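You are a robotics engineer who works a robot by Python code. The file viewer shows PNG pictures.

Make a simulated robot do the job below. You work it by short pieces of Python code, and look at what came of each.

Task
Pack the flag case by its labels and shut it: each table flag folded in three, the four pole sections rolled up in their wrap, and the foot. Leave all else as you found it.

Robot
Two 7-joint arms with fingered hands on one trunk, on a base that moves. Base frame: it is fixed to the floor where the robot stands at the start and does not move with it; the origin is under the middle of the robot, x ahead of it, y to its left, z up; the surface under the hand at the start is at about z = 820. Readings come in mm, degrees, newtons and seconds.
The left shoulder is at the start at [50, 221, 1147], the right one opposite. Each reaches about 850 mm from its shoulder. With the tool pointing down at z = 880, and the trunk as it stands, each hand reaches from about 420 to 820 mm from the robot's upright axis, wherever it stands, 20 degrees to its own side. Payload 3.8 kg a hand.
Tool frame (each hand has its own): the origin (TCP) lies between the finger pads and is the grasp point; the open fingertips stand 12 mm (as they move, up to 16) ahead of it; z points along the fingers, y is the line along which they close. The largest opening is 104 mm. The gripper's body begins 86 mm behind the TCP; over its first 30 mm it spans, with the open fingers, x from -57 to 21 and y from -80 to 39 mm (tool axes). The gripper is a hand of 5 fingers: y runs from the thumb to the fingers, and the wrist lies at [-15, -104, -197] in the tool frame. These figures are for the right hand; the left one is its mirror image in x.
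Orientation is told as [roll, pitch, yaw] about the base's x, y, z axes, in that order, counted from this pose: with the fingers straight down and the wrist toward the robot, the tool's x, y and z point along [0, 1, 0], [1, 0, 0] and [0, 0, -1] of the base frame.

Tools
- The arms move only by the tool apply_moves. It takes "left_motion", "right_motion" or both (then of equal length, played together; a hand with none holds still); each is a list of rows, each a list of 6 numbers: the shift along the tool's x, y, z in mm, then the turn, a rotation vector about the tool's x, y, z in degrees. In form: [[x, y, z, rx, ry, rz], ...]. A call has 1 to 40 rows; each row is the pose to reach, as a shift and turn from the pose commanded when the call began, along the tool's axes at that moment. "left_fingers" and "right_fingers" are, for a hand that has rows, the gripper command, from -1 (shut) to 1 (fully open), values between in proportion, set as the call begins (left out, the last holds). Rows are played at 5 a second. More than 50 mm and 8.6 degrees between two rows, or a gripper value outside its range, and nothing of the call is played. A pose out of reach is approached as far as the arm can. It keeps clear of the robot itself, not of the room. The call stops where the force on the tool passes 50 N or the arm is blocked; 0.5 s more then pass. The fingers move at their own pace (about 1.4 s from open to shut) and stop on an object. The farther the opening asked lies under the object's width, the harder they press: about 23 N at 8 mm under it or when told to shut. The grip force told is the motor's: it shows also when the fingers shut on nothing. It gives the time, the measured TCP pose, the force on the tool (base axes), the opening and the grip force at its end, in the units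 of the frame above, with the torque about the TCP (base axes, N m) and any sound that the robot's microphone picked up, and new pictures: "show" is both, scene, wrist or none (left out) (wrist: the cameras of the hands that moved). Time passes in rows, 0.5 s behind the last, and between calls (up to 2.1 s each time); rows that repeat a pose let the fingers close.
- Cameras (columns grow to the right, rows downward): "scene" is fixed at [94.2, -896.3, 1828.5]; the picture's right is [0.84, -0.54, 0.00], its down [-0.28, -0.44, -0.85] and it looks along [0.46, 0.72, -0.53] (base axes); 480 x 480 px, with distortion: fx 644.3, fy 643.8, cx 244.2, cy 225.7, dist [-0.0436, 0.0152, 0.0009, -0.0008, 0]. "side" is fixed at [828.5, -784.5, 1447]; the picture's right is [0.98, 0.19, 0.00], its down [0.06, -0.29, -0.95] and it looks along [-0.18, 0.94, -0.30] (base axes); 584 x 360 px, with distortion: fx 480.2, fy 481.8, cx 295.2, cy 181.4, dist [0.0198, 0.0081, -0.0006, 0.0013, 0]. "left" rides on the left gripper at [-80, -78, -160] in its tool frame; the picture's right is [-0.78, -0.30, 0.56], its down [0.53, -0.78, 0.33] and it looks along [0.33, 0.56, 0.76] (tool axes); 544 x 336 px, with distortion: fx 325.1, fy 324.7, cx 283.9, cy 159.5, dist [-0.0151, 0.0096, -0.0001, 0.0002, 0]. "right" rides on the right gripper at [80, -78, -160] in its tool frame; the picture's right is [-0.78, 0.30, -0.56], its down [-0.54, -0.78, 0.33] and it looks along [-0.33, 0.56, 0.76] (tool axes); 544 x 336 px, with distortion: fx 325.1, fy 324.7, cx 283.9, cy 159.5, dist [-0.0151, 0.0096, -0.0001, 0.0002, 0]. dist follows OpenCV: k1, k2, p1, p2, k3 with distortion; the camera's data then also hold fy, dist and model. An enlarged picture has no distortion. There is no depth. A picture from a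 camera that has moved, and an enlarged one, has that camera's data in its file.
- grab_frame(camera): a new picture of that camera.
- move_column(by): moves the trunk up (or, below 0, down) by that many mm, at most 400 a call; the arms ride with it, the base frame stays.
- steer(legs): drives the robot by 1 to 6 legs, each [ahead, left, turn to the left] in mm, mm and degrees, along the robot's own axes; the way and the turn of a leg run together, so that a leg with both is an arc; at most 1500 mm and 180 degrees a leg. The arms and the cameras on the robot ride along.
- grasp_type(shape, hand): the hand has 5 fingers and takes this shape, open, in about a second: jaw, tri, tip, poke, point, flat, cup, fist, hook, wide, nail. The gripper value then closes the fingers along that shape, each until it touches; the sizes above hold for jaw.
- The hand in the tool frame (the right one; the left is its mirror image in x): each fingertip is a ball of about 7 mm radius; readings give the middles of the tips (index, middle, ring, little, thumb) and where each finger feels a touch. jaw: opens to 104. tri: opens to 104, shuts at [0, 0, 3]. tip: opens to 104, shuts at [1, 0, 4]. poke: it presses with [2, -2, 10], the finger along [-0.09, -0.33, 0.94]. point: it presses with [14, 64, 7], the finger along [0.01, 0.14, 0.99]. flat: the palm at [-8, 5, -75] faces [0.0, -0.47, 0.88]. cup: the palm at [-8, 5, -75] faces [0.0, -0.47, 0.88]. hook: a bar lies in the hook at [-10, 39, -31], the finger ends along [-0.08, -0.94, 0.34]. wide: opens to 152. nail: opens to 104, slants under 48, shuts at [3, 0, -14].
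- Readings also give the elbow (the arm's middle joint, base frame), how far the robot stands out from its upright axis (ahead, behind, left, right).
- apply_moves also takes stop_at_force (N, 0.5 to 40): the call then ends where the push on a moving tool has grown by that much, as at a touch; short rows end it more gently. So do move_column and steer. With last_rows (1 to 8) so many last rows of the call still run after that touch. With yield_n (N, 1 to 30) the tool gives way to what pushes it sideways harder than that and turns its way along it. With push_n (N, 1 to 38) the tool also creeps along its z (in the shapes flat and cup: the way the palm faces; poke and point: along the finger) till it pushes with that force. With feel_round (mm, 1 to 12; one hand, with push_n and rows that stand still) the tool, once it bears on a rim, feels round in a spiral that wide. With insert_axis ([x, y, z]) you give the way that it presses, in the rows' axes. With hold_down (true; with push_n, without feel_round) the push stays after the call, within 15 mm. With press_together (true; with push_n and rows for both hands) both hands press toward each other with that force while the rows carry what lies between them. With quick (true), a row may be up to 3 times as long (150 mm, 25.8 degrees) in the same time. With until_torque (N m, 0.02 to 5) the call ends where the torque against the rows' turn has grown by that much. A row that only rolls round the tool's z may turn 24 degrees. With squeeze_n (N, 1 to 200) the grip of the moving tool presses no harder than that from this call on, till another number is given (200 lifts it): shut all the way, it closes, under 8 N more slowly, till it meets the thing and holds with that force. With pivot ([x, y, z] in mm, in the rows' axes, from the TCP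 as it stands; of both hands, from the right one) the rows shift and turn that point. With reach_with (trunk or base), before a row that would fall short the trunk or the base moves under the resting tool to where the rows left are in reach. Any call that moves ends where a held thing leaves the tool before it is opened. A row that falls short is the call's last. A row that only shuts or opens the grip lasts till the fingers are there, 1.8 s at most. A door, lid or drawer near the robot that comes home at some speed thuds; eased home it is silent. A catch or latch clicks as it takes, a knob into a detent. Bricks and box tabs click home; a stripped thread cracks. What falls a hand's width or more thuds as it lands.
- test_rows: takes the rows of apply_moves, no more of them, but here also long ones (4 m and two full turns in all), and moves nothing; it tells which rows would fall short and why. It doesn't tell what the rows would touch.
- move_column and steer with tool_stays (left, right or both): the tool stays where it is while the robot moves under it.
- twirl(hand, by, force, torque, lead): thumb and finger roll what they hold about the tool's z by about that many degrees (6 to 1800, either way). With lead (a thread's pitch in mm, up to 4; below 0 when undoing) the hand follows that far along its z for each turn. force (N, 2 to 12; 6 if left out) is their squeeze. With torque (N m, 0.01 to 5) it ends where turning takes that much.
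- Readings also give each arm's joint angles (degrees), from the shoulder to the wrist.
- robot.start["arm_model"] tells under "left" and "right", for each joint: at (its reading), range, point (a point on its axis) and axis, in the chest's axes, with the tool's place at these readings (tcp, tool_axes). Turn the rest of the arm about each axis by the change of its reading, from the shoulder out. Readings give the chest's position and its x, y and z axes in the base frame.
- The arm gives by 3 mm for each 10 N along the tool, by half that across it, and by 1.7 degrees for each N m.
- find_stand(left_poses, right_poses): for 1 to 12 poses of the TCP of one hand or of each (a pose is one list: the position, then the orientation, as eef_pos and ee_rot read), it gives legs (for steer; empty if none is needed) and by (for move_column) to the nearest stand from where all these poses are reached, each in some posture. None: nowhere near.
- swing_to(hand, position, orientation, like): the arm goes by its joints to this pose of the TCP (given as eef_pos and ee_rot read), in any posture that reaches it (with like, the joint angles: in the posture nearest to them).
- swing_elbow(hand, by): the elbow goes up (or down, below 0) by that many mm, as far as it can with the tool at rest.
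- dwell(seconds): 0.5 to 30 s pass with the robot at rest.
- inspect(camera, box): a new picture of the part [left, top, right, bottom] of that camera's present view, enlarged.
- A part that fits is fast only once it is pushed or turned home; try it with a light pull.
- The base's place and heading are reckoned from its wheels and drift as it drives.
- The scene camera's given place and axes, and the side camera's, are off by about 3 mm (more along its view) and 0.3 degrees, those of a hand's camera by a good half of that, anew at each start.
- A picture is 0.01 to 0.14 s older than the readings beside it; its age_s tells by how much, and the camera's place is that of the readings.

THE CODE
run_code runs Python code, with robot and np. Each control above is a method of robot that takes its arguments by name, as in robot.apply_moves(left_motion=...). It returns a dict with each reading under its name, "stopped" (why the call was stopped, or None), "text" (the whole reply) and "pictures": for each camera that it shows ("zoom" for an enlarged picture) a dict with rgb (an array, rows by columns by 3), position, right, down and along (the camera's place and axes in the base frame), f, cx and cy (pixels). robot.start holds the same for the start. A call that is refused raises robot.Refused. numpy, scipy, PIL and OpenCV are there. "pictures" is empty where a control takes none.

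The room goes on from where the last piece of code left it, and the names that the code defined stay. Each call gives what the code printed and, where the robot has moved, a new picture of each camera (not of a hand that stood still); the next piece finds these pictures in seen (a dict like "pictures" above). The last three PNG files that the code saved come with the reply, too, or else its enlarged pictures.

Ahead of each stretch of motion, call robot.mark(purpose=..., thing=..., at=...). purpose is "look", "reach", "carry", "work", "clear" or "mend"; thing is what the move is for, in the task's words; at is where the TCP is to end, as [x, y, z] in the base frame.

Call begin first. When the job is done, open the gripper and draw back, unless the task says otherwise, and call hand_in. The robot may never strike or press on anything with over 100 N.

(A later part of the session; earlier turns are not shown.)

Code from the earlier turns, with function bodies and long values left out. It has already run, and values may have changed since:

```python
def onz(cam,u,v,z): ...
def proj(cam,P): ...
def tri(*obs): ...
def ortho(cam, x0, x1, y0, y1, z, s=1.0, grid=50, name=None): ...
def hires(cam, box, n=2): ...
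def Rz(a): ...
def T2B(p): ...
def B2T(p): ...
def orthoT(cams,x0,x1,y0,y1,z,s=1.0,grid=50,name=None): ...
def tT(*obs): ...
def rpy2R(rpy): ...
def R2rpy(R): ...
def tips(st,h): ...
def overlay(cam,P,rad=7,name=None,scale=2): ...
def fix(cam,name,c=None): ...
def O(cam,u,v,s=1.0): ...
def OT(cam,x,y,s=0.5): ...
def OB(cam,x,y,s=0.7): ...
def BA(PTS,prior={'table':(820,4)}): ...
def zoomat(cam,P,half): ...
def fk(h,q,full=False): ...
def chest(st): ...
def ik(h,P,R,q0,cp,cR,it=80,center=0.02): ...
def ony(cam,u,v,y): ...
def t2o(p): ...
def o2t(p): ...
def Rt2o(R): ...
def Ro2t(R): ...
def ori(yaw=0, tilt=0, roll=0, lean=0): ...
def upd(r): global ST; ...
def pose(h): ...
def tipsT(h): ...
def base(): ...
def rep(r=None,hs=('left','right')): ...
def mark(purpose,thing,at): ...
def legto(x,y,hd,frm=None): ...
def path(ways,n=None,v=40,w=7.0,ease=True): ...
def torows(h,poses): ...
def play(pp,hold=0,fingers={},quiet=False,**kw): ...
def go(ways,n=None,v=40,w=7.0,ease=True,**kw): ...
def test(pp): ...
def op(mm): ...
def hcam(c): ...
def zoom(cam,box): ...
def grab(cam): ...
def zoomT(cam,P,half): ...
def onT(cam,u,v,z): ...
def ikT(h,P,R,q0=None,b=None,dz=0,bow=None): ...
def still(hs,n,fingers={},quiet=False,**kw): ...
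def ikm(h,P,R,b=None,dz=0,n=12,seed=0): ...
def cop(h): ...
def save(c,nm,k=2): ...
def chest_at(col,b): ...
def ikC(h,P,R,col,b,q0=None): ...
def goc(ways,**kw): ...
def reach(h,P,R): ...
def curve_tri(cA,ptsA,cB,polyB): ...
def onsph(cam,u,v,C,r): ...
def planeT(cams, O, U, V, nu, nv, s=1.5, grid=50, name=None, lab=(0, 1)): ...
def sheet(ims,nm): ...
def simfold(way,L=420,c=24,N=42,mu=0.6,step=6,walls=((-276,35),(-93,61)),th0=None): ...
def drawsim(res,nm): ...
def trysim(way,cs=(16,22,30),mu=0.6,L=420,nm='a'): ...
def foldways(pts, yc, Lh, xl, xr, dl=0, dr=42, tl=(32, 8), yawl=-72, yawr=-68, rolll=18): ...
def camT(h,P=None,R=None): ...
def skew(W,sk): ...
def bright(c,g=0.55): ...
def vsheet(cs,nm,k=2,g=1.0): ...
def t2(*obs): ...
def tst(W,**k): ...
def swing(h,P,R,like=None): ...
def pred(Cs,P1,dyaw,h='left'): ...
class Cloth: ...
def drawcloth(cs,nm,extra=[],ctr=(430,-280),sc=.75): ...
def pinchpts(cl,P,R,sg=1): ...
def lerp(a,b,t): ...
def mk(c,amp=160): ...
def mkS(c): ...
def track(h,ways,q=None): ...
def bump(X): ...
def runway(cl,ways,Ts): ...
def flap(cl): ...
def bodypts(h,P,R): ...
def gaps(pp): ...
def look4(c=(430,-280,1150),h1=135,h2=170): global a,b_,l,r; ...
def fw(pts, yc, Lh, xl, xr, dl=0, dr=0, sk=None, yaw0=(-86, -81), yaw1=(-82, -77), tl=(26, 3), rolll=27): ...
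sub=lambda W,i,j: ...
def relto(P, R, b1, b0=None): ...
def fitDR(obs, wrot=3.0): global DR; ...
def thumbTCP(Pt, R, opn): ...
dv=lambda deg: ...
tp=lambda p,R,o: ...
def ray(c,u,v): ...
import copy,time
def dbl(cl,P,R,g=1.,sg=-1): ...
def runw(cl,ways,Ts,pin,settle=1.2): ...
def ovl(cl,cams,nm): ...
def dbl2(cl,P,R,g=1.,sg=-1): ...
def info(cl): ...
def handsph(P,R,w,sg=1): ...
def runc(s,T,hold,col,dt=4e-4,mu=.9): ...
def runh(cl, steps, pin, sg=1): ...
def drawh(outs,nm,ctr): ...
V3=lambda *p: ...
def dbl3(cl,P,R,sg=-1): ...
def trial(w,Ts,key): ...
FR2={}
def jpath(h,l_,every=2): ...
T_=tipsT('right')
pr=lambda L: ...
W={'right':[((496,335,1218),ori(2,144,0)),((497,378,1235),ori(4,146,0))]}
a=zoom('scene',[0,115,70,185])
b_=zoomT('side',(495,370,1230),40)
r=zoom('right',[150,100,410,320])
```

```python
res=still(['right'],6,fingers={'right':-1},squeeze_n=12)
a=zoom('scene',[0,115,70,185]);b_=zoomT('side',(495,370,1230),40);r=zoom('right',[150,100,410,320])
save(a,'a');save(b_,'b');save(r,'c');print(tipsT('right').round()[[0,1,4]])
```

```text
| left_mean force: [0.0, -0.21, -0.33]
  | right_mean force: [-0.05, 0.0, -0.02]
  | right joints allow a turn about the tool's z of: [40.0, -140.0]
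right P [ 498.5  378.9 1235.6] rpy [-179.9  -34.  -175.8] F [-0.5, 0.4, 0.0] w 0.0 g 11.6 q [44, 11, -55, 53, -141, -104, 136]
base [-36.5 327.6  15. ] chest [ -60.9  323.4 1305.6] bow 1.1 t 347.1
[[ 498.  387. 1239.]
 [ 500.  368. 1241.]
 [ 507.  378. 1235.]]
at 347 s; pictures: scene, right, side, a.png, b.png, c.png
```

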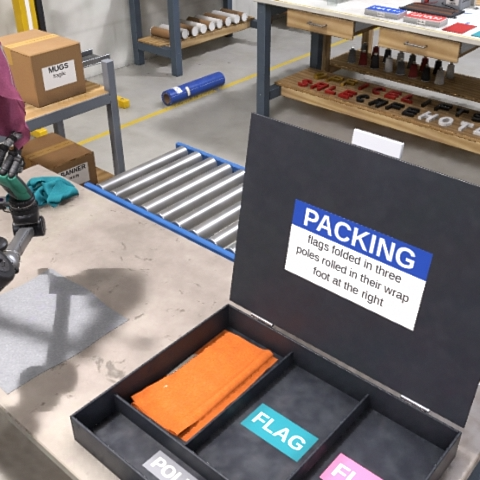

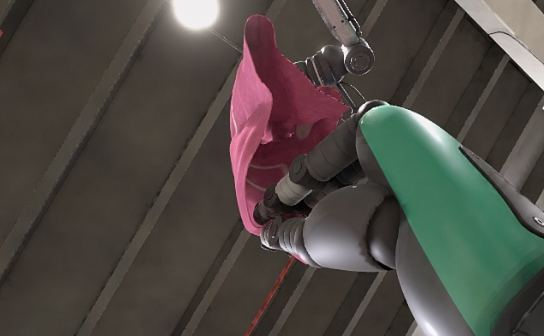

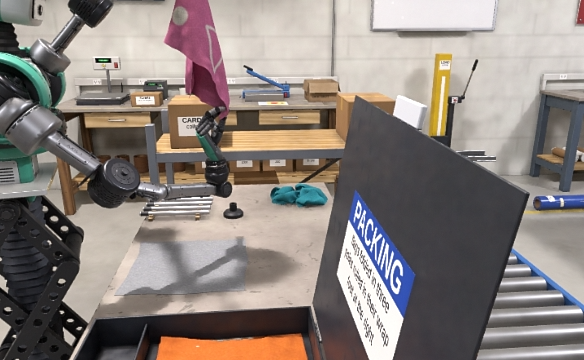

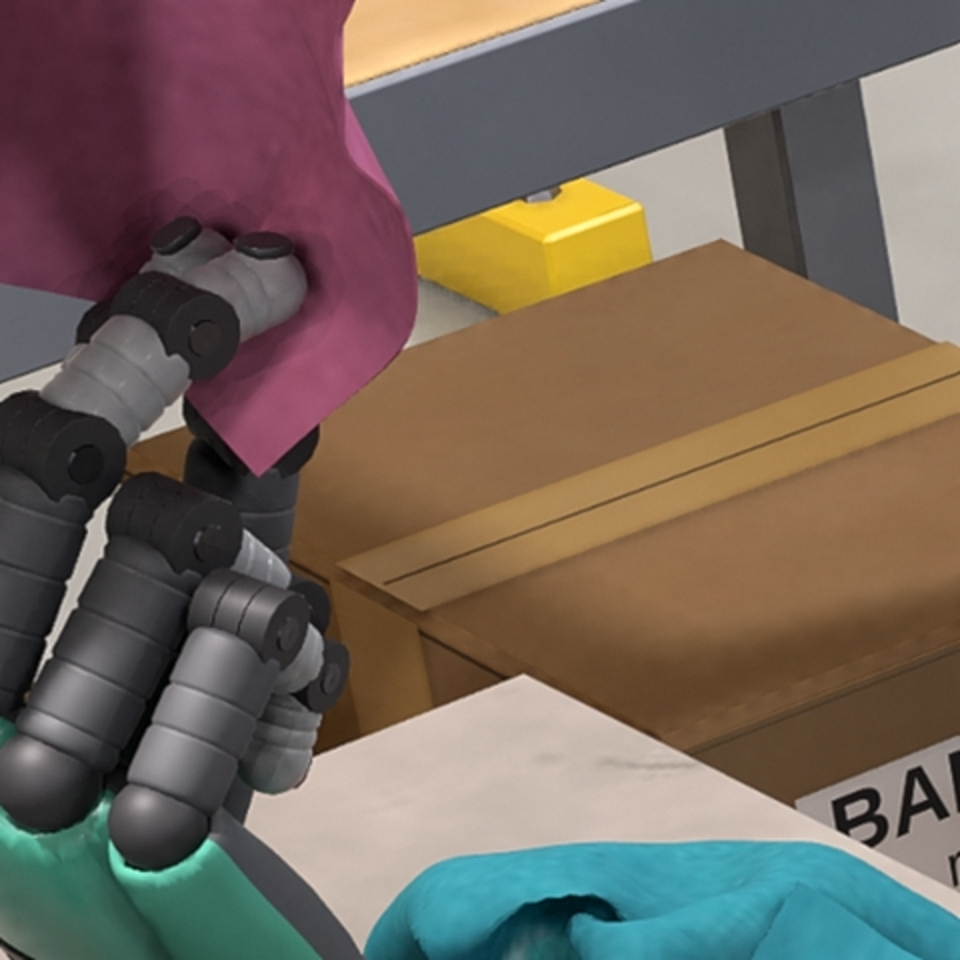

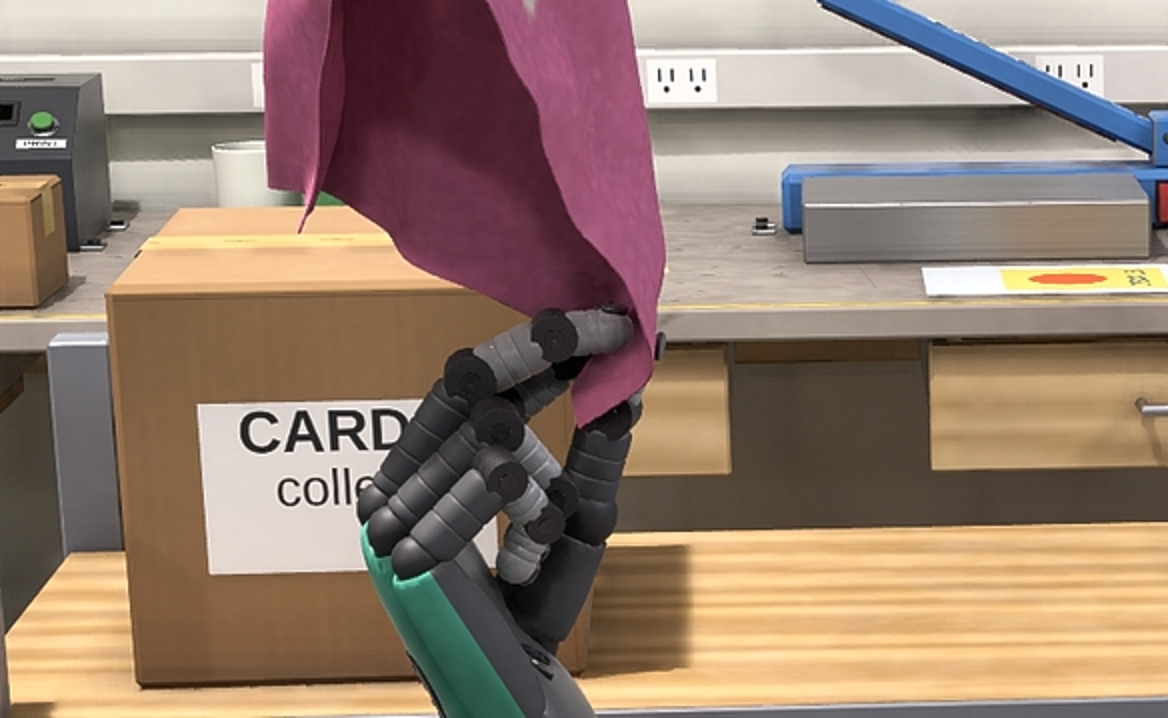

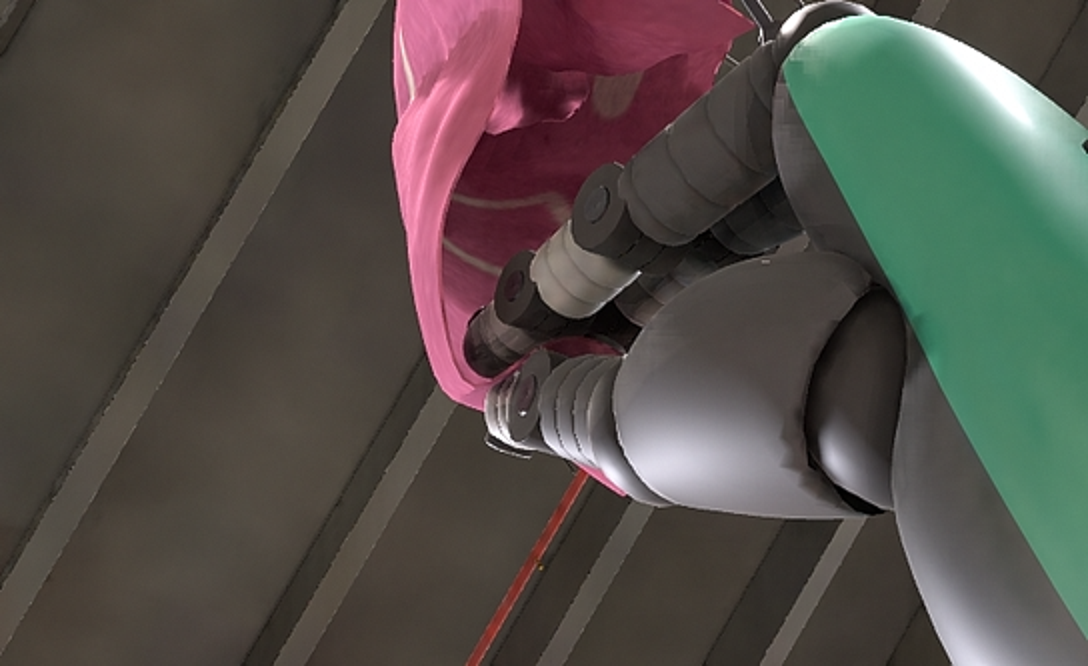

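```python
from scipy.spatial import cKDTree
def runs(s,T,hold,dt=4e-4,rc=17.):
    X,V=s.X,s.V;N=int(T/dt)
    for it in range(N):
        if it%10==0:
            ix,Y=hold(it/N);_,Y2=hold(min(1,(it+10)/N));VY=(Y2-Y)/(10*dt);fl=s.floor(X)
            pr_=cKDTree(X).query_pairs(rc+5,output_type='ndarray')
            if len(pr_): pr_=pr_[np.linalg.norm(s.UV[pr_[:,0]]-s.UV[pr_[:,1]],axis=1)>55]
        d=s.D@X;ln=np.sqrt((d*d).sum(1));u=d/ln[:,None];f=s.k*(ln-s.l0)+120*((s.D@V)*u).sum(1)
        F=-(s.Dt@(u*f[:,None]))-s.Q@X-s.drag*V;F[:,2]-=9810
        if len(pr_):
            dd=X[pr_[:,0]]-X[pr_[:,1]];dn=np.linalg.norm(dd,axis=1)+1e-6;ff=dd*(2e4*np.maximum(0,rc-dn)/dn)[:,None]
            np.add.at(F,pr_[:,0],ff);np.add.at(F,pr_[:,1],-ff)
        V+=F*dt
        pen=X[:,2]+V[:,2]*dt-fl;c=pen<0
        if c.any():
            dv_=np.minimum(-pen[c]/dt,-V[c,2]+200);V[c,2]+=dv_;vt=np.linalg.norm(V[c,:2],axis=1)+1e-9;V[c,:2]*=np.maximum(0,1-s.mu*np.maximum(dv_,0)/vt)[:,None]
        V[ix]=VY;X+=V*dt
        if it%10==9: X[ix]=Y2
def pinR(cl,P,R,ang=32):
    n,m=cl.nu,cl.nv;ix=np.array([(n-1)*m+m-1,(n-1)*m+m-2,(n-2)*m+m-1,(n-2)*m+m-2]);uv=(cl.UV[-1]-cl.UV[ix])-[23,27];A=np.radians(ang)
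    return ix,P+uv[:,:1]*(np.cos(A)*R[:,2]-np.sin(A)*R[:,0])+uv[:,1:]*(np.sin(A)*R[:,2]+np.cos(A)*R[:,0])
def both(cl,Lp,Rp):
    i2,Y2=pinR(cl,*Rp)
    if Lp is None: return i2,Y2
    i1,Y1=dbl2(cl,*Lp);return np.r_[i1,i2],np.vstack([Y1,Y2])
def run2(cl,steps):
    for Ln,Rn,T in steps:
        L0,R0=cl.LR
        runs(cl,T,lambda t:both(cl,None if Ln is None else lerp(L0,Ln,t),lerp(R0,Rn,t)));cl.LR=(Ln,Rn)
def info4(cl):
    G=cl.X.reshape(cl.nu,cl.nv,3);az=lambda d:int(np.degrees(np.arctan2(d[1],d[0]))%360);far=np.linalg.norm(cl.UV-cl.UV[(cl.nu-1)*cl.nv],axis=1)>130
    Cc=G[-1,0];d=cl.X[far]-Cc;k=np.linalg.norm(d,axis=1).argmin()
    return (Cc-cl.LR[1][0]).round().tolist(),[az(G[-1,j]-G[-3,j]) for j in(0,4,8)],int(np.linalg.norm(d[k])),az(d[k])
def draw4(cls,nm,ctr,z0=820):
    cs=[]
    for cl in cls:
        X=cl.X.reshape(cl.nu,cl.nv,3)[::-1,::-1].reshape(-1,3).copy();X[:,2]-=z0-820;cs.append((X,cl))
    drawcloth(cs,nm,ctr=ctr)
SW={}
for c in (20,):
    cl=copy.deepcopy(FR2['p2'][0]);cur=cl.cur
    for w,T in (((V3(515,475,1345),ori(35,30,33)),1.5),(pose('left'),2.),(pose('left'),1.5)):
        runs(cl,T,lambda t:dbl2(cl,*lerp(cur,w,t)));cur=w
    iR,YR=pinR(cl,*pose('right'));print((cl.X[iR]-YR).round());X0=cl.X[iR].copy();i1,Y1=dbl2(cl,*cur)
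    runs(cl,1.5,lambda t:(np.r_[i1,iR],np.vstack([Y1,X0+(YR-X0)*t])));cl.LR=(pose('left'),pose('right'));SW[c]=cl
    print(info4(cl))
draw4([SW[20]],'a',(450,370),1200)
```

```text
[[-26. -12.  -7.]
 [-50. -36.  -5.]
 [-26.   2.  -4.]
 [-50. -22.  -2.]]
([-37.0, 80.0, 71.0], [32, 86, 173], 77, 267)
at 347 s; pictures: a.png
```

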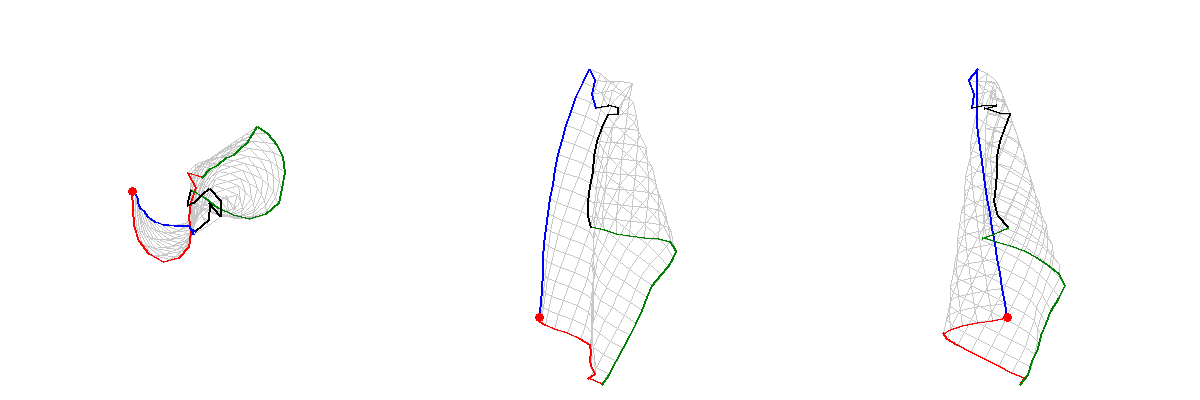

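```python
def Lat(Pr,az,el,d=415): return Pr+d*V3(np.cos(np.radians(az))*np.cos(np.radians(el)),np.sin(np.radians(az))*np.cos(np.radians(el)),np.sin(np.radians(el)))
Rw=[(V3(470,340,1270),ori(8,105,0)),(V3(420,290,1310),ori(20,55,-12)),(V3(380,250,1340),ori(70,25,-40)),(V3(360,240,1350),ori(115,0,-65))]
Lw=[(Lat(Rw[0][0],90,65,405),ori(15,65,10)),(Lat(Rw[1][0],75,35,405),ori(-5,35,5)),(Lat(Rw[2][0],60,5,410),ori(-25,15,0)),(Lat(Rw[3][0],50,-22),ori(-35,10,0))]
print([l_[0].round() for l_ in Lw])
pp=path({'left':Lw,'right':Rw},v=40,w=7.5);print(len(pp['left']),min(gaps(pp)),[int(np.linalg.norm(p[0]-q[0])) for p,q in zip(pp['left'],pp['right'])]);print(tst({'left':Lw,'right':Rw},v=40,w=7.5))
jpath('right',pp['right'],2);jpath('left',pp['left'],4)
cl=copy.deepcopy(SW[20]);run2(cl,[(l_,r_,1.2) for l_,r_ in zip(Lw,Rw)]+[(Lw[-1],Rw[-1],1.)]);FL=cl;print(info4(cl))
draw4([FL],'a',(450,370),900)
```

```text
[array([ 470.,  511., 1637.]), array([ 506.,  610., 1542.]), array([ 584.,  604., 1376.]), array([ 607.,  535., 1195.])]
28 278 [424, 417, 410, 406, 404, 404, 405, 406, 407, 408, 409, 408, 406, 402, 398, 397, 398, 401, 406, 410, 412, 413, 414, 414, 414, 414, 414, 414]
right hand would fall short: row 11, 12, 13, 14, 15, 16, 17, 18, 19, 20, 21, 22, 23, 24, 25, 26, 27, 28 (row 11: joint 4 at its end (1 is at the shoulder); short by 8.0 mm and 4.0 degrees; another posture of the arm reaches the last pose; with reach_with the robot looks for a place from which the rows are in reach)
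   0 [51, 17, -72, 58, -126, -106, 130] 0.0 0.0 [ 266.  119. 1125.]
   2 [44, 28, -69, 82, -119, -93, 122] 0.0 0.0 [ 250.   60. 1115.]
   4 [36, 36, -63, 103, -108, -79, 113] 0.0 0.0 [ 224.   15. 1107.]
   6 [26, 40, -53, 120, -94, -67, 101] 0.0 0.0 [ 191.  -13. 1095.]
   8 [15, 38, -39, 135, -74, -56, 78] 0.0 0.0 [ 155.  -17. 1075.]
   10 [12, 31, -30, 144, -45, -59, 48] 21.4 2.6 [ 142.    6. 1057.]
   12 [18, 19, -23, 144, -24, -77, 22] 65.7 8.8 [ 158.   66. 1044.]
   14 [23, 24, -13, 144, 0, -86, 12] 88.3 12.6 [ 186.   44. 1065.]
   16 [29, 59, -2, 144, 34, -77, 26] 86.4 12.3 [ 193.  -96. 1186.]
   18 [24, 81, 12, 144, 61, -61, 19] 56.4 7.6 [ 148. -149. 1282.]
   20 [20, 78, 20, 144, 74, -60, -3] 34.4 4.8 [ 149. -147. 1265.]
   22 [12, 72, 29, 144, 84, -60, -26] 27.2 3.8 [ 145. -142. 1234.]
   24 [11, 68, 32, 144, 94, -61, -47] 10.4 1.5 [ 144. -137. 1217.]
   26 [14, 65, 30, 142, 102, -65, -66] 0.0 0.0 [ 151. -130. 1206.]
   27 [15, 65, 29, 142, 103, -66, -69] 0.0 0.0 [ 154. -128. 1203.]
   0 [129, -3, -77, 80, 6, -101, 66] 0.0 0.0 [ 148.  562. 1490.]
   4 [117, 14, -64, 90, 9, -91, 55] 0.0 0.0 [ 157.  655. 1443.]
   8 [116, 29, -62, 89, 35, -78, 45] 0.0 0.0 [ 121.  721. 1432.]
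   12 [113, 35, -60, 79, 63, -71, 25] 0.0 0.0 [ 106.  748. 1413.]
   16 [106, 29, -60, 64, 77, -69, 4] 0.0 0.0 [ 136.  728. 1389.]
   20 [99, 19, -56, 45, 83, -71, -17] 0.0 0.0 [ 172.  690. 1359.]
   24 [89, 17, -56, 47, 82, -67, -22] 0.0 0.0 [ 184.  678. 1310.]
   27 [84, 14, -56, 47, 81, -64, -24] 0.0 0.0 [ 188.  667. 1285.]
([12.0, 38.0, -267.0], [227, 225, 223], 130, 49)
at 347 s; pictures: scene, side, a.png
```

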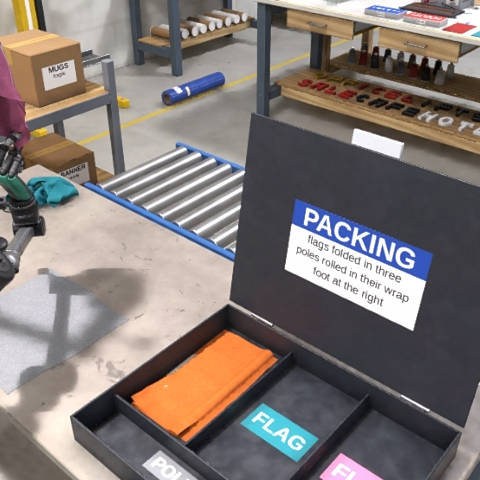

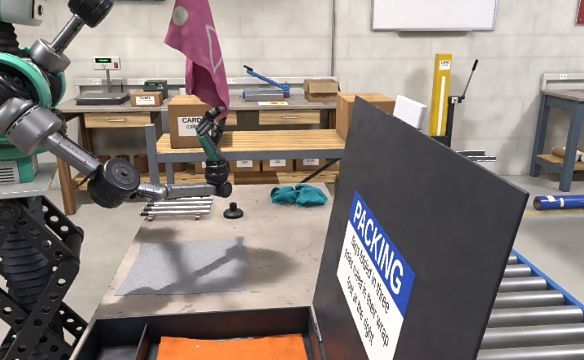

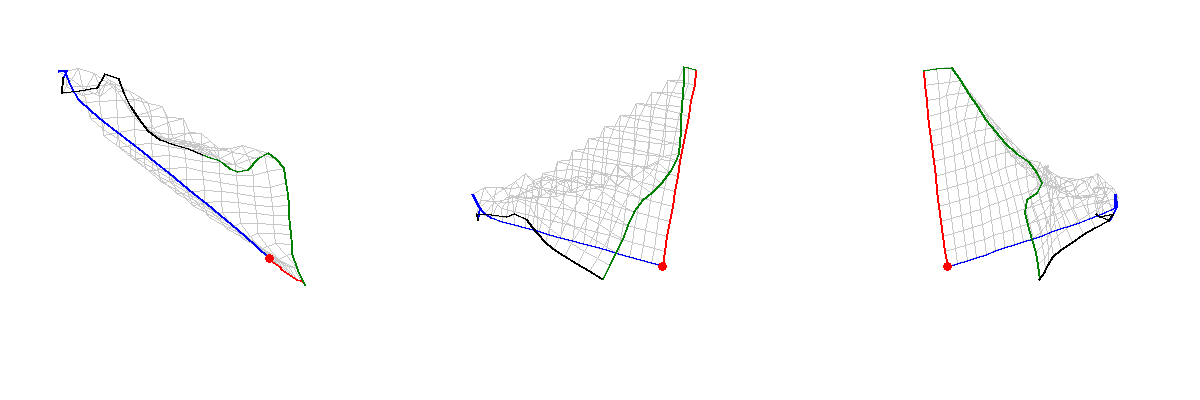

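```python
Pr=Rw[-1][0];res_={}
t0=time.time()
for side,daz in (('under',45),('top',-45)):
    c0=copy.deepcopy(FL);Rm=(Pr,ori(115,0,-55))
    run2(c0,[((Lat(Pr,50+daz,-55,400),ori(-35+daz,10,0)),Rm,1.5),(None,Rm,3.)]);print(side,info4(c0))
    for tl,rl in ((0,-55),(25,-55),(-25,-55),(0,-30),(25,-30),(-25,-30),(0,0),(30,0),(-30,0),(0,-80)):
        cl=copy.deepcopy(c0);Rn=(Pr,ori(115,tl,rl));run2(cl,[(None,Rn,1.2),(None,Rn,2.)]);res_[side,tl,rl]=cl
        i_=info4(cl);print('  ',tl,rl,i_[0],'out-yaw',[(x-115+180)%360-180 for x in i_[1]],'clear',i_[2],'toward',(i_[3]-115+180)%360-180)
print(time.time()-t0)
```

```text
under ([-76.0, -51.0, -254.0], [238, 243, 249], 16, 14)
   0 -55 [-77.0, -51.0, -254.0] out-yaw [121, 126, 133] clear 16 toward -103
   25 -55 [-86.0, -48.0, -251.0] out-yaw [137, 126, 117] clear 26 toward -109
   -25 -55 [-20.0, -73.0, -256.0] out-yaw [70, 85, 113] clear 72 toward -32
   0 -30 [14.0, -101.0, -237.0] out-yaw [-149, -164, 163] clear 35 toward -25
   25 -30 [-2.0, -111.0, -241.0] out-yaw [-177, 179, 160] clear 16 toward -48
   -25 -30 [-74.0, -26.0, -250.0] out-yaw [7, 21, 58] clear 56 toward -86
   0 0 [52.0, -17.0, -229.0] out-yaw [-85, -94, -131] clear 20 toward 38
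   30 0 [73.0, -13.0, -232.0] out-yaw [-72, -84, -121] clear 21 toward -18
   -30 0 [-77.0, -38.0, -237.0] out-yaw [165, 161, 115] clear 56 toward -98
   0 -80 [56.0, 25.0, -261.0] out-yaw [-169, -157, -150] clear 64 toward 82
top ([-63.0, -47.0, -257.0], [280, 266, 252], 33, 41)
   0 -55 [-62.0, -47.0, -257.0] out-yaw [166, 151, 137] clear 32 toward -72
   25 -55 [-88.0, -43.0, -252.0] out-yaw [123, 123, 118] clear 17 toward -97
   -25 -55 [-19.0, -76.0, -256.0] out-yaw [73, 87, 114] clear 76 toward -30
   0 -30 [12.0, -103.0, -237.0] out-yaw [-154, -168, 161] clear 26 toward -16
   25 -30 [-1.0, -110.0, -241.0] out-yaw [-178, 179, 160] clear 16 toward -50
   -25 -30 [60.0, -47.0, -232.0] out-yaw [-89, -106, -151] clear 18 toward -94
   0 0 [56.0, -24.0, -228.0] out-yaw [-92, -99, -133] clear 21 toward 40
   30 0 [73.0, -21.0, -233.0] out-yaw [-80, -91, -126] clear 35 toward 43
   -30 0 [-7.0, -76.0, -231.0] out-yaw [-142, -161, 156] clear 28 toward 2
   0 -80 [57.0, 27.0, -260.0] out-yaw [-167, -155, -149] clear 65 toward 84
55.67547678947449
at 347 s; pictures: none, as the robot has not moved
```

```python
SW2={}
for c in (17,20,23):
    cl=Cloth(L=447,Wd=295,nu=21,nv=14,c=c,mu=.7);cl.floor=lambda X:np.full(len(X),822.);cl.X=SW[20].X.copy();cl.LR=SW[20].LR
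    k4=20*14;k5=20*14+5;i0,Y0=both(cl,*cl.LR);q4=cl.X[k4].copy();q5=cl.X[k5].copy()
    for t4,t5 in (((380,460,1290),(450,450,1250)),((395,365,1272),(430,440,1255))):
        q4=cl.X[k4].copy();q5=cl.X[k5].copy()
        runs(cl,1.,lambda t:(np.r_[i0,k4,k5],np.vstack([Y0,q4+(V3(*t4)-q4)*t,q5+(V3(*t5)-q5)*t])))
    SW2[c]=cl
Rw=[(V3(505,340,1270),ori(8,105,0)),(V3(510,300,1305),ori(18,55,-10)),(V3(490,280,1335),ori(45,10,-35)),(V3(470,280,1350),ori(70,-25,-55))]
Lw=[(Lat(Rw[0][0],95,65,405),ori(15,65,10)),(Lat(Rw[1][0],88,35,405),ori(0,35,5)),(Lat(Rw[2][0],80,0,405),ori(-10,25,0)),(Lat(Rw[3][0],78,-42,400),ori(-10,20,-10))]
print([l_[0].round() for l_ in Lw])
W={'left':Lw,'right':Rw}
pp=path(W,v=40,w=7.5);print(len(pp['left']),min(gaps(pp)),[int(np.linalg.norm(p[0]-q[0])) for p,q in zip(pp['left'],pp['right'])]);print(tst(W,v=40,w=7.5))
jpath('right',pp['right'],3);jpath('left',pp['left'],6)
fin=[]
for c,c0 in SW2.items():
    cl=copy.deepcopy(c0);run2(cl,[(l_,r_,1.4) for l_,r_ in zip(Lw,Rw)]+[(Lw[-1],Rw[-1],1.)]);print(c,info4(cl))
    if c==20: fin.append(copy.deepcopy(cl))
    run2(cl,[(None,Rw[-1],3.5)]);print('  free',info4(cl));fin.append(cl)
draw4(fin,'a',(470,350))
```

```text
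[array([ 490.,  511., 1637.]), array([ 522.,  632., 1537.]), array([ 560.,  679., 1335.]), array([ 532.,  571., 1082.])]
28 225 [424, 416, 410, 405, 404, 404, 405, 406, 407, 407, 407, 406, 405, 403, 400, 399, 399, 401, 403, 404, 404, 402, 399, 396, 394, 395, 397, 400]
every row is in reach
   0 [51, 17, -72, 58, -126, -107, 130] 0.0 0.0 [ 267.  120. 1126.]
   3 [43, 32, -67, 90, -112, -86, 120] 0.0 0.0 [ 244.   40. 1116.]
   6 [31, 39, -53, 114, -92, -65, 104] 0.0 0.0 [ 207.   -6. 1104.]
   9 [21, 35, -33, 131, -54, -53, 68] 0.0 0.0 [ 178.   -2. 1081.]
   12 [30, 29, -23, 136, -14, -72, 35] 0.0 0.0 [ 215.   33. 1090.]
   15 [52, 41, -29, 132, 16, -87, 26] 0.0 0.0 [ 269.   -4. 1180.]
   18 [101, 57, -71, 123, 52, -84, 29] 0.0 0.0 [ 266.  -55. 1346.]
   21 [115, 53, -83, 117, 65, -85, 12] 0.0 0.0 [ 264.  -41. 1391.]
   24 [120, 50, -86, 115, 70, -88, -7] 0.0 0.0 [ 265.  -29. 1408.]
   27 [122, 47, -88, 115, 74, -90, -20] 0.0 0.0 [ 265.  -21. 1420.]
   0 [129, -3, -77, 79, 6, -100, 66] 0.0 0.0 [ 149.  561. 1490.]
   6 [115, 19, -62, 86, 18, -82, 51] 0.0 0.0 [ 150.  680. 1433.]
   12 [112, 33, -61, 76, 59, -71, 26] 0.0 0.0 [ 113.  742. 1412.]
   18 [93, 41, -58, 75, 71, -60, 9] 0.0 0.0 [ 106.  774. 1328.]
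   24 [66, 43, -55, 88, 65, -48, 14] 0.0 0.0 [  82.  779. 1225.]
   27 [56, 40, -55, 92, 56, -43, 20] 0.0 0.0 [  75.  765. 1182.]
17 ([-60.0, -5.0, -264.0], [210, 200, 192], 73, 45)
  free ([-60.0, 34.0, -255.0], [108, 115, 142], 25, 344)
20 ([-68.0, -31.0, -260.0], [208, 203, 196], 128, 40)
  free ([-57.0, 10.0, -259.0], [117, 125, 145], 42, 17)
23 ([-54.0, -31.0, -264.0], [206, 202, 197], 118, 46)
  free ([-78.0, -31.0, -254.0], [143, 153, 174], 86, 29)
at 347 s; pictures: scene, side, a.png
```

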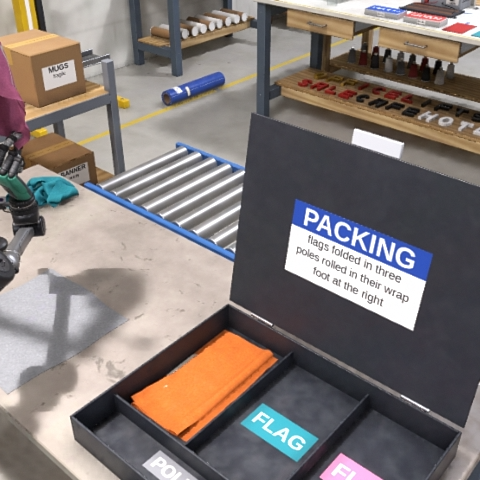

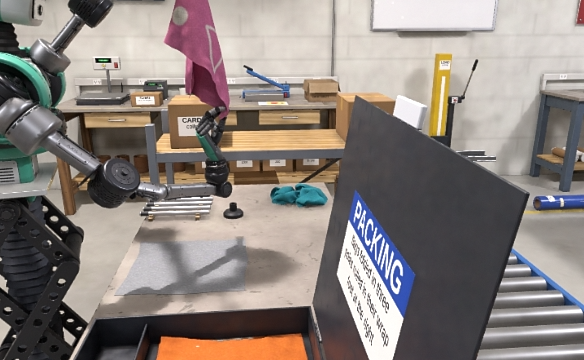

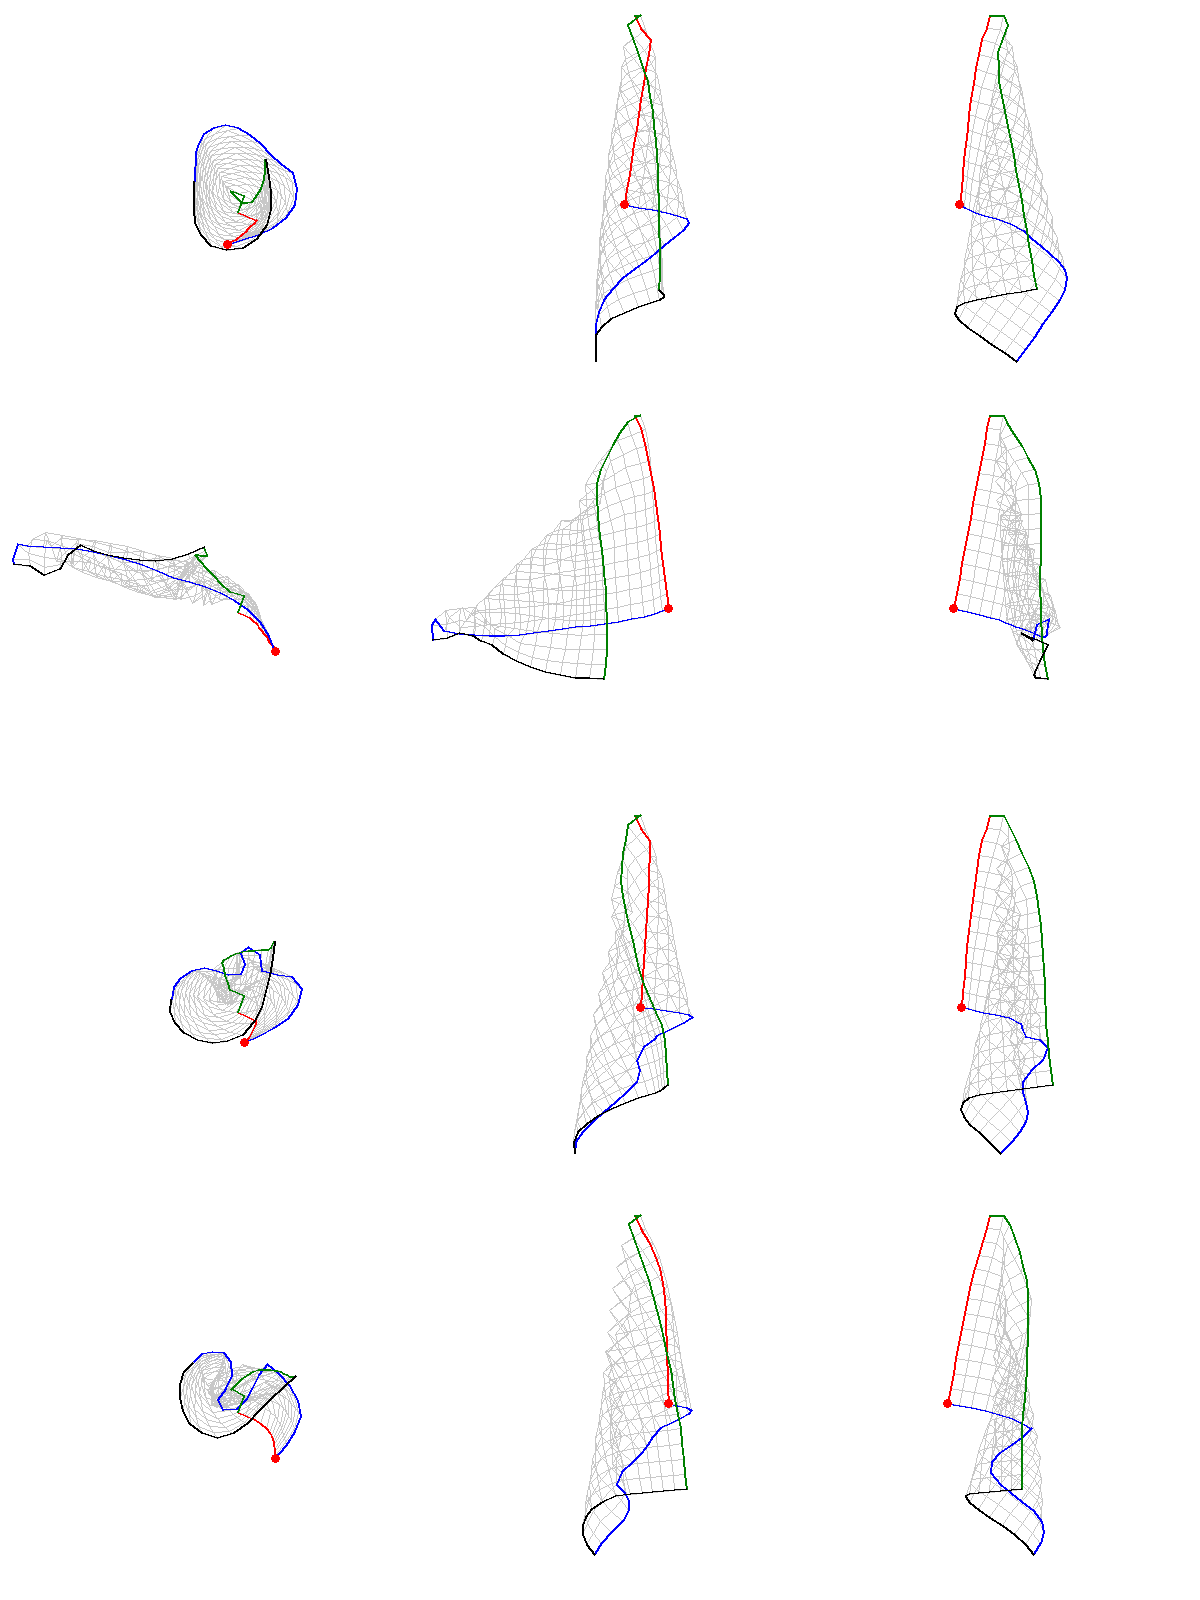

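```python
Rw=[(V3(508,340,1270),ori(8,105,0)),(V3(520,300,1305),ori(18,55,-10)),(V3(520,285,1335),ori(45,10,-35)),(V3(520,285,1350),ori(72,-25,-55))]
Lw=[(Lat(Rw[0][0],97,65,403),ori(15,65,10)),(Lat(Rw[1][0],90,35,400),ori(0,35,5)),(Lat(Rw[2][0],83,0,400),ori(-10,25,0)),(Lat(Rw[3][0],78,-45,400),ori(-10,20,-10))]
W={'left':Lw,'right':Rw}
pp=path(W,v=38,w=7);print(len(pp['left']),min(gaps(pp)),max(int(np.linalg.norm(p[0]-q[0])) for p,q in zip(pp['left'],pp['right'])))
mark('work','pink table flag',Rw[-1][0])
res=goc(W,v=38,w=7,hold=2)
look4((520,400,1150),135,160)
```

```text
30 225 424
  | left_mean force: [0.02, -0.11, 0.03]
  | right_mean force: [0.48, 0.23, -0.47]
  | left joints allow a turn about the tool's z of: [0.0, -120.0]
  | right joints allow a turn about the tool's z of: [180.0, -150.0]
left P [ 578.6  560.8 1065.8] rpy [-10.2 -20.1  -9.8] F [-0.6, 0.6, 0.1] w 0.0 g 11.9 q [76, 36, -83, 78, 67, -28, 26]
right P [ 518.3  284.6 1351.1] rpy [-55.3  24.8  71.8] F [0.2, 0.1, 0.0] w 0.0 g 11.7 q [86, 36, -49, 106, 49, -106, -39]
base [-36.5 327.6  15. ] chest [ -60.2  324.3 1304.9] bow 1.1 t 353.8
at 355 s; pictures: scene, right, left, side, a.png, b.png, c.png
```

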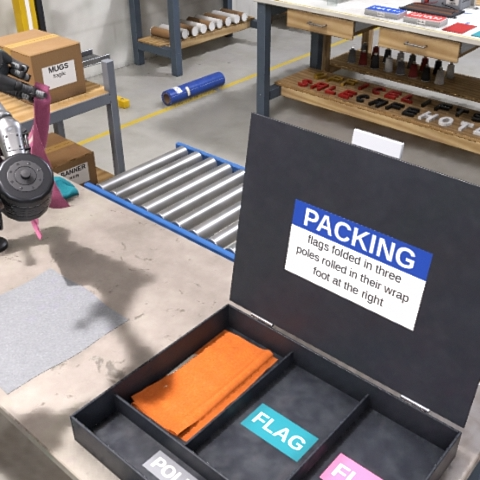

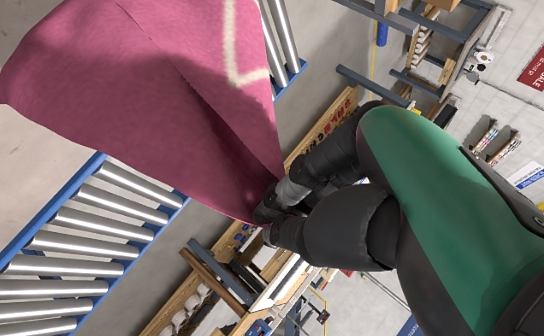

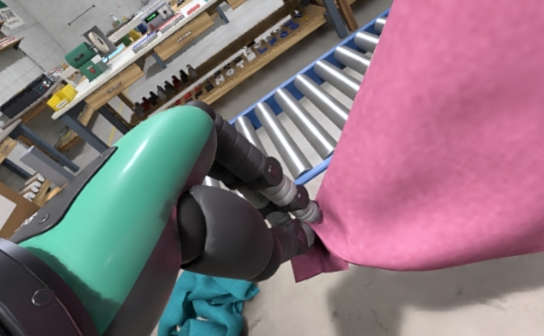

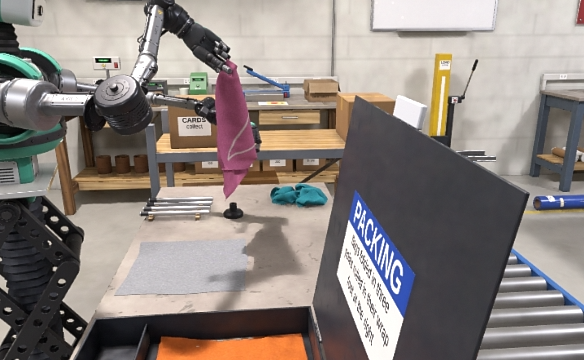

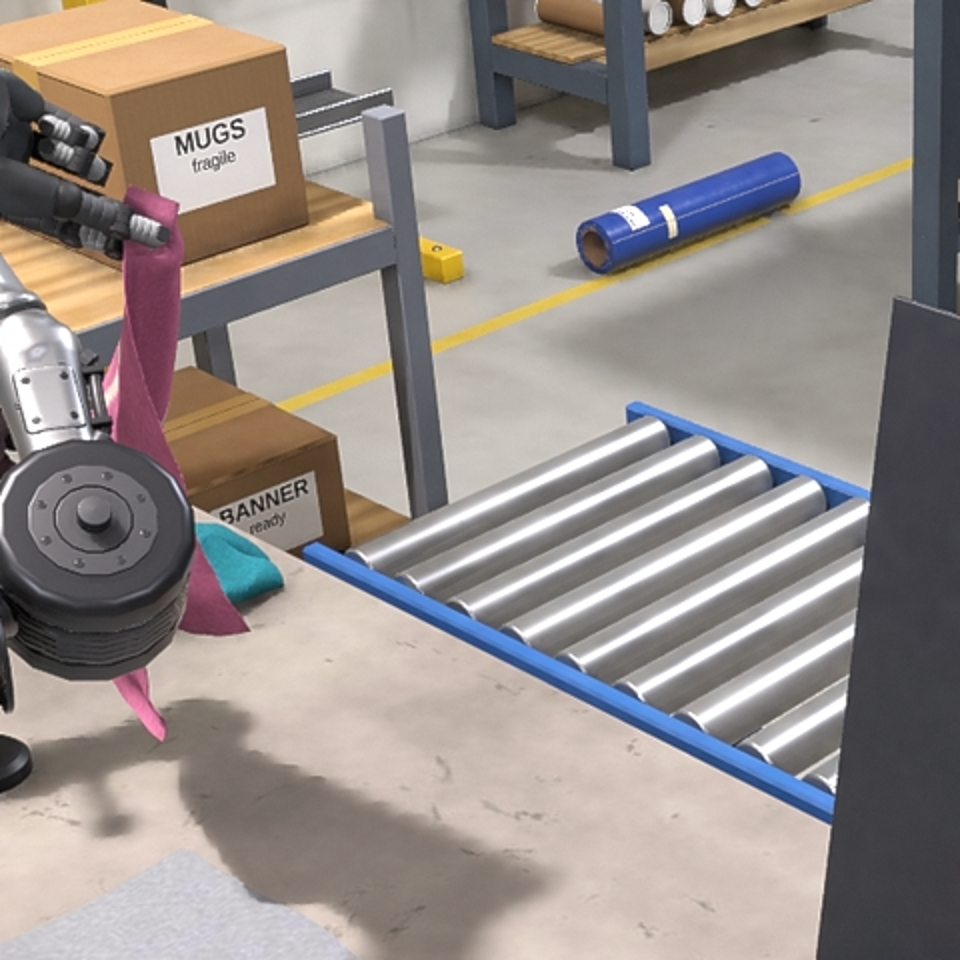

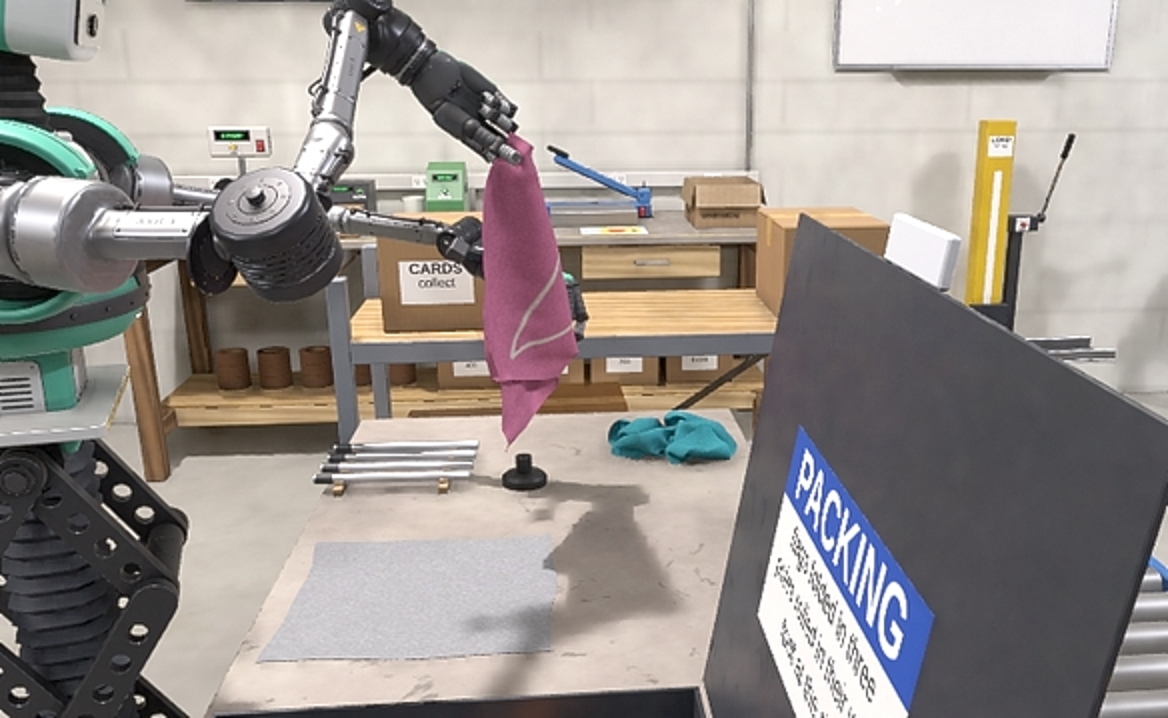

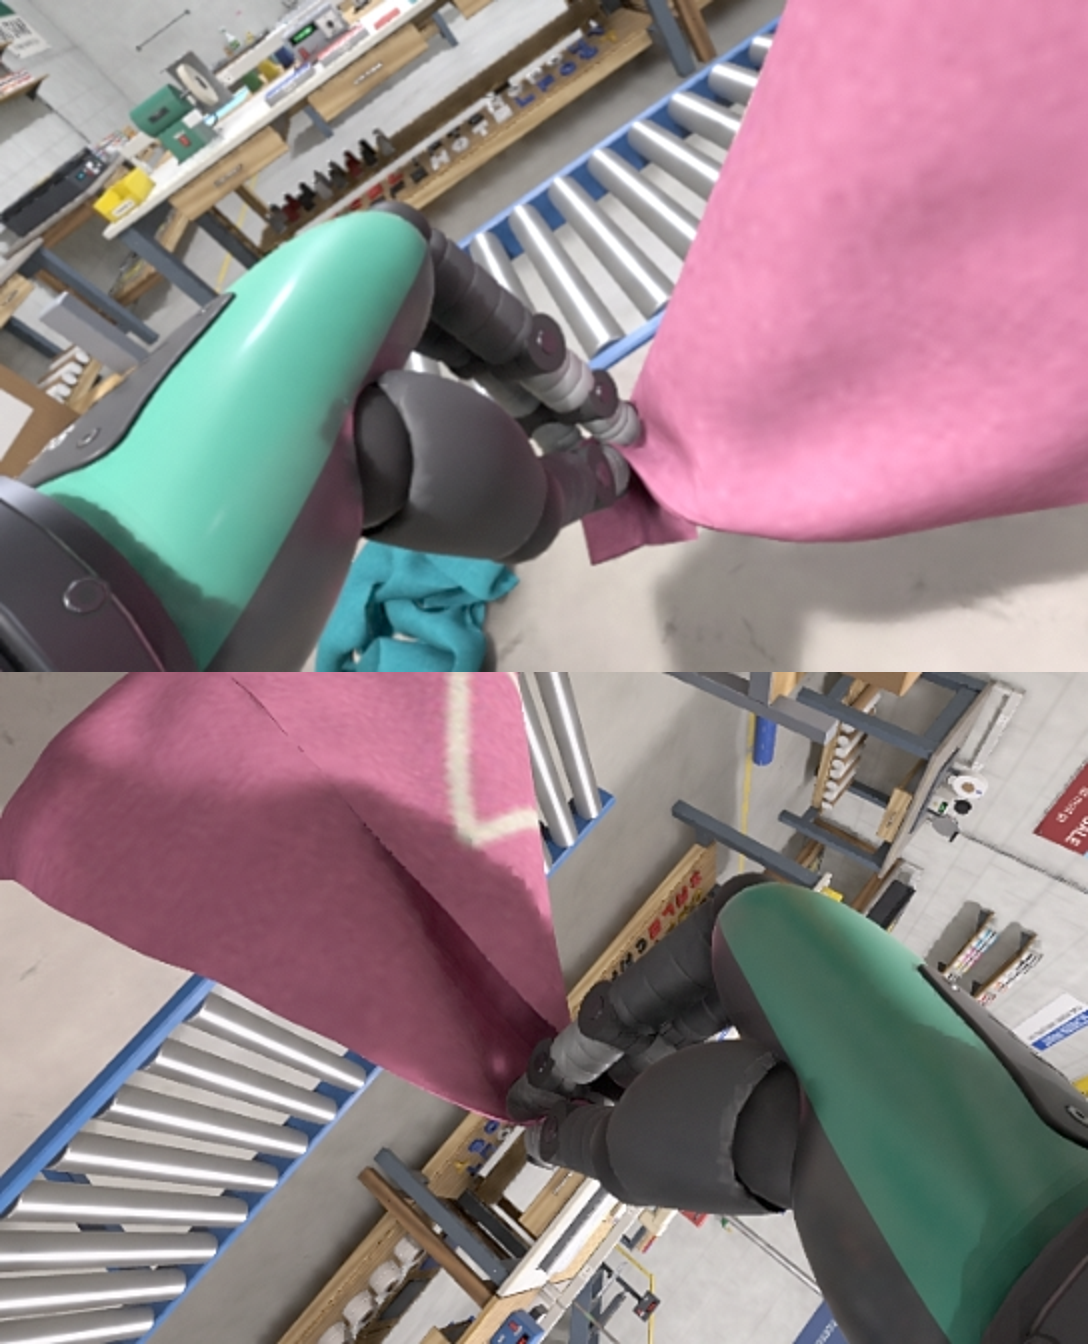

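```python
print('P4',t2((a,248,631),(b_,500,383)),'P2',t2((a,163,742),(b_,510,447)))
Pr=pose('right')[0]
mark('clear','pink table flag, doubled corner',Lat(Pr,72,-63,405))
res=goc({'left':[(Lat(Pr,72,-63,405),ori(-5,20,-20))]},v=28,w=6)
mark('reach','pink table flag, second corner',(410,410,1110))
res=goc({'left':[((545,505,1030),ori(5,15,-30)),((470,490,1090),ori(25,5,-55)),((410,415,1115),ori(42,0,-72))]},v=32,w=7,hold=4,fingers={'left':op(50)})
look4((500,300,1130),120,140)
```

```text
P4 (array([ 501.9,  215.7, 1109.3]), [4.0, 4.0]) P2 (array([499.5, 339.8, 982.4]), [2.8, 2.8])
  | left joints allow a turn about the tool's z of: [0.0, -110.0]
left P [574.7 459.1 989.7] rpy [-19.8 -20.   -5.3] F [-0.2, -0.7, 0.2] w 0.0 g 12.1 q [64, 25, -80, 73, 47, -23, 46]
base [-36.5 327.6  15. ] chest [ -61.2  323.5 1306.1] bow 1.1 t 356.6
  | left_mean force: [0.37, 0.0, 0.12]
  | right_mean force: [-0.2, -0.16, 0.05]
  | left joints allow a turn about the tool's z of: [330.0, -110.0]
left P [ 410.3  415.  1115.1] rpy [-72.    0.1  41.8] F [-0.9, 0.3, 0.2] w 49.4 g 0.1 q [17, 32, -47, 129, -11, -51, 124]
base [-36.5 327.6  15. ] chest [ -61.3  323.2 1306.5] bow 1.1 t 360.0
at 361 s; pictures: scene, left, side, a.png, b.png, c.png
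```

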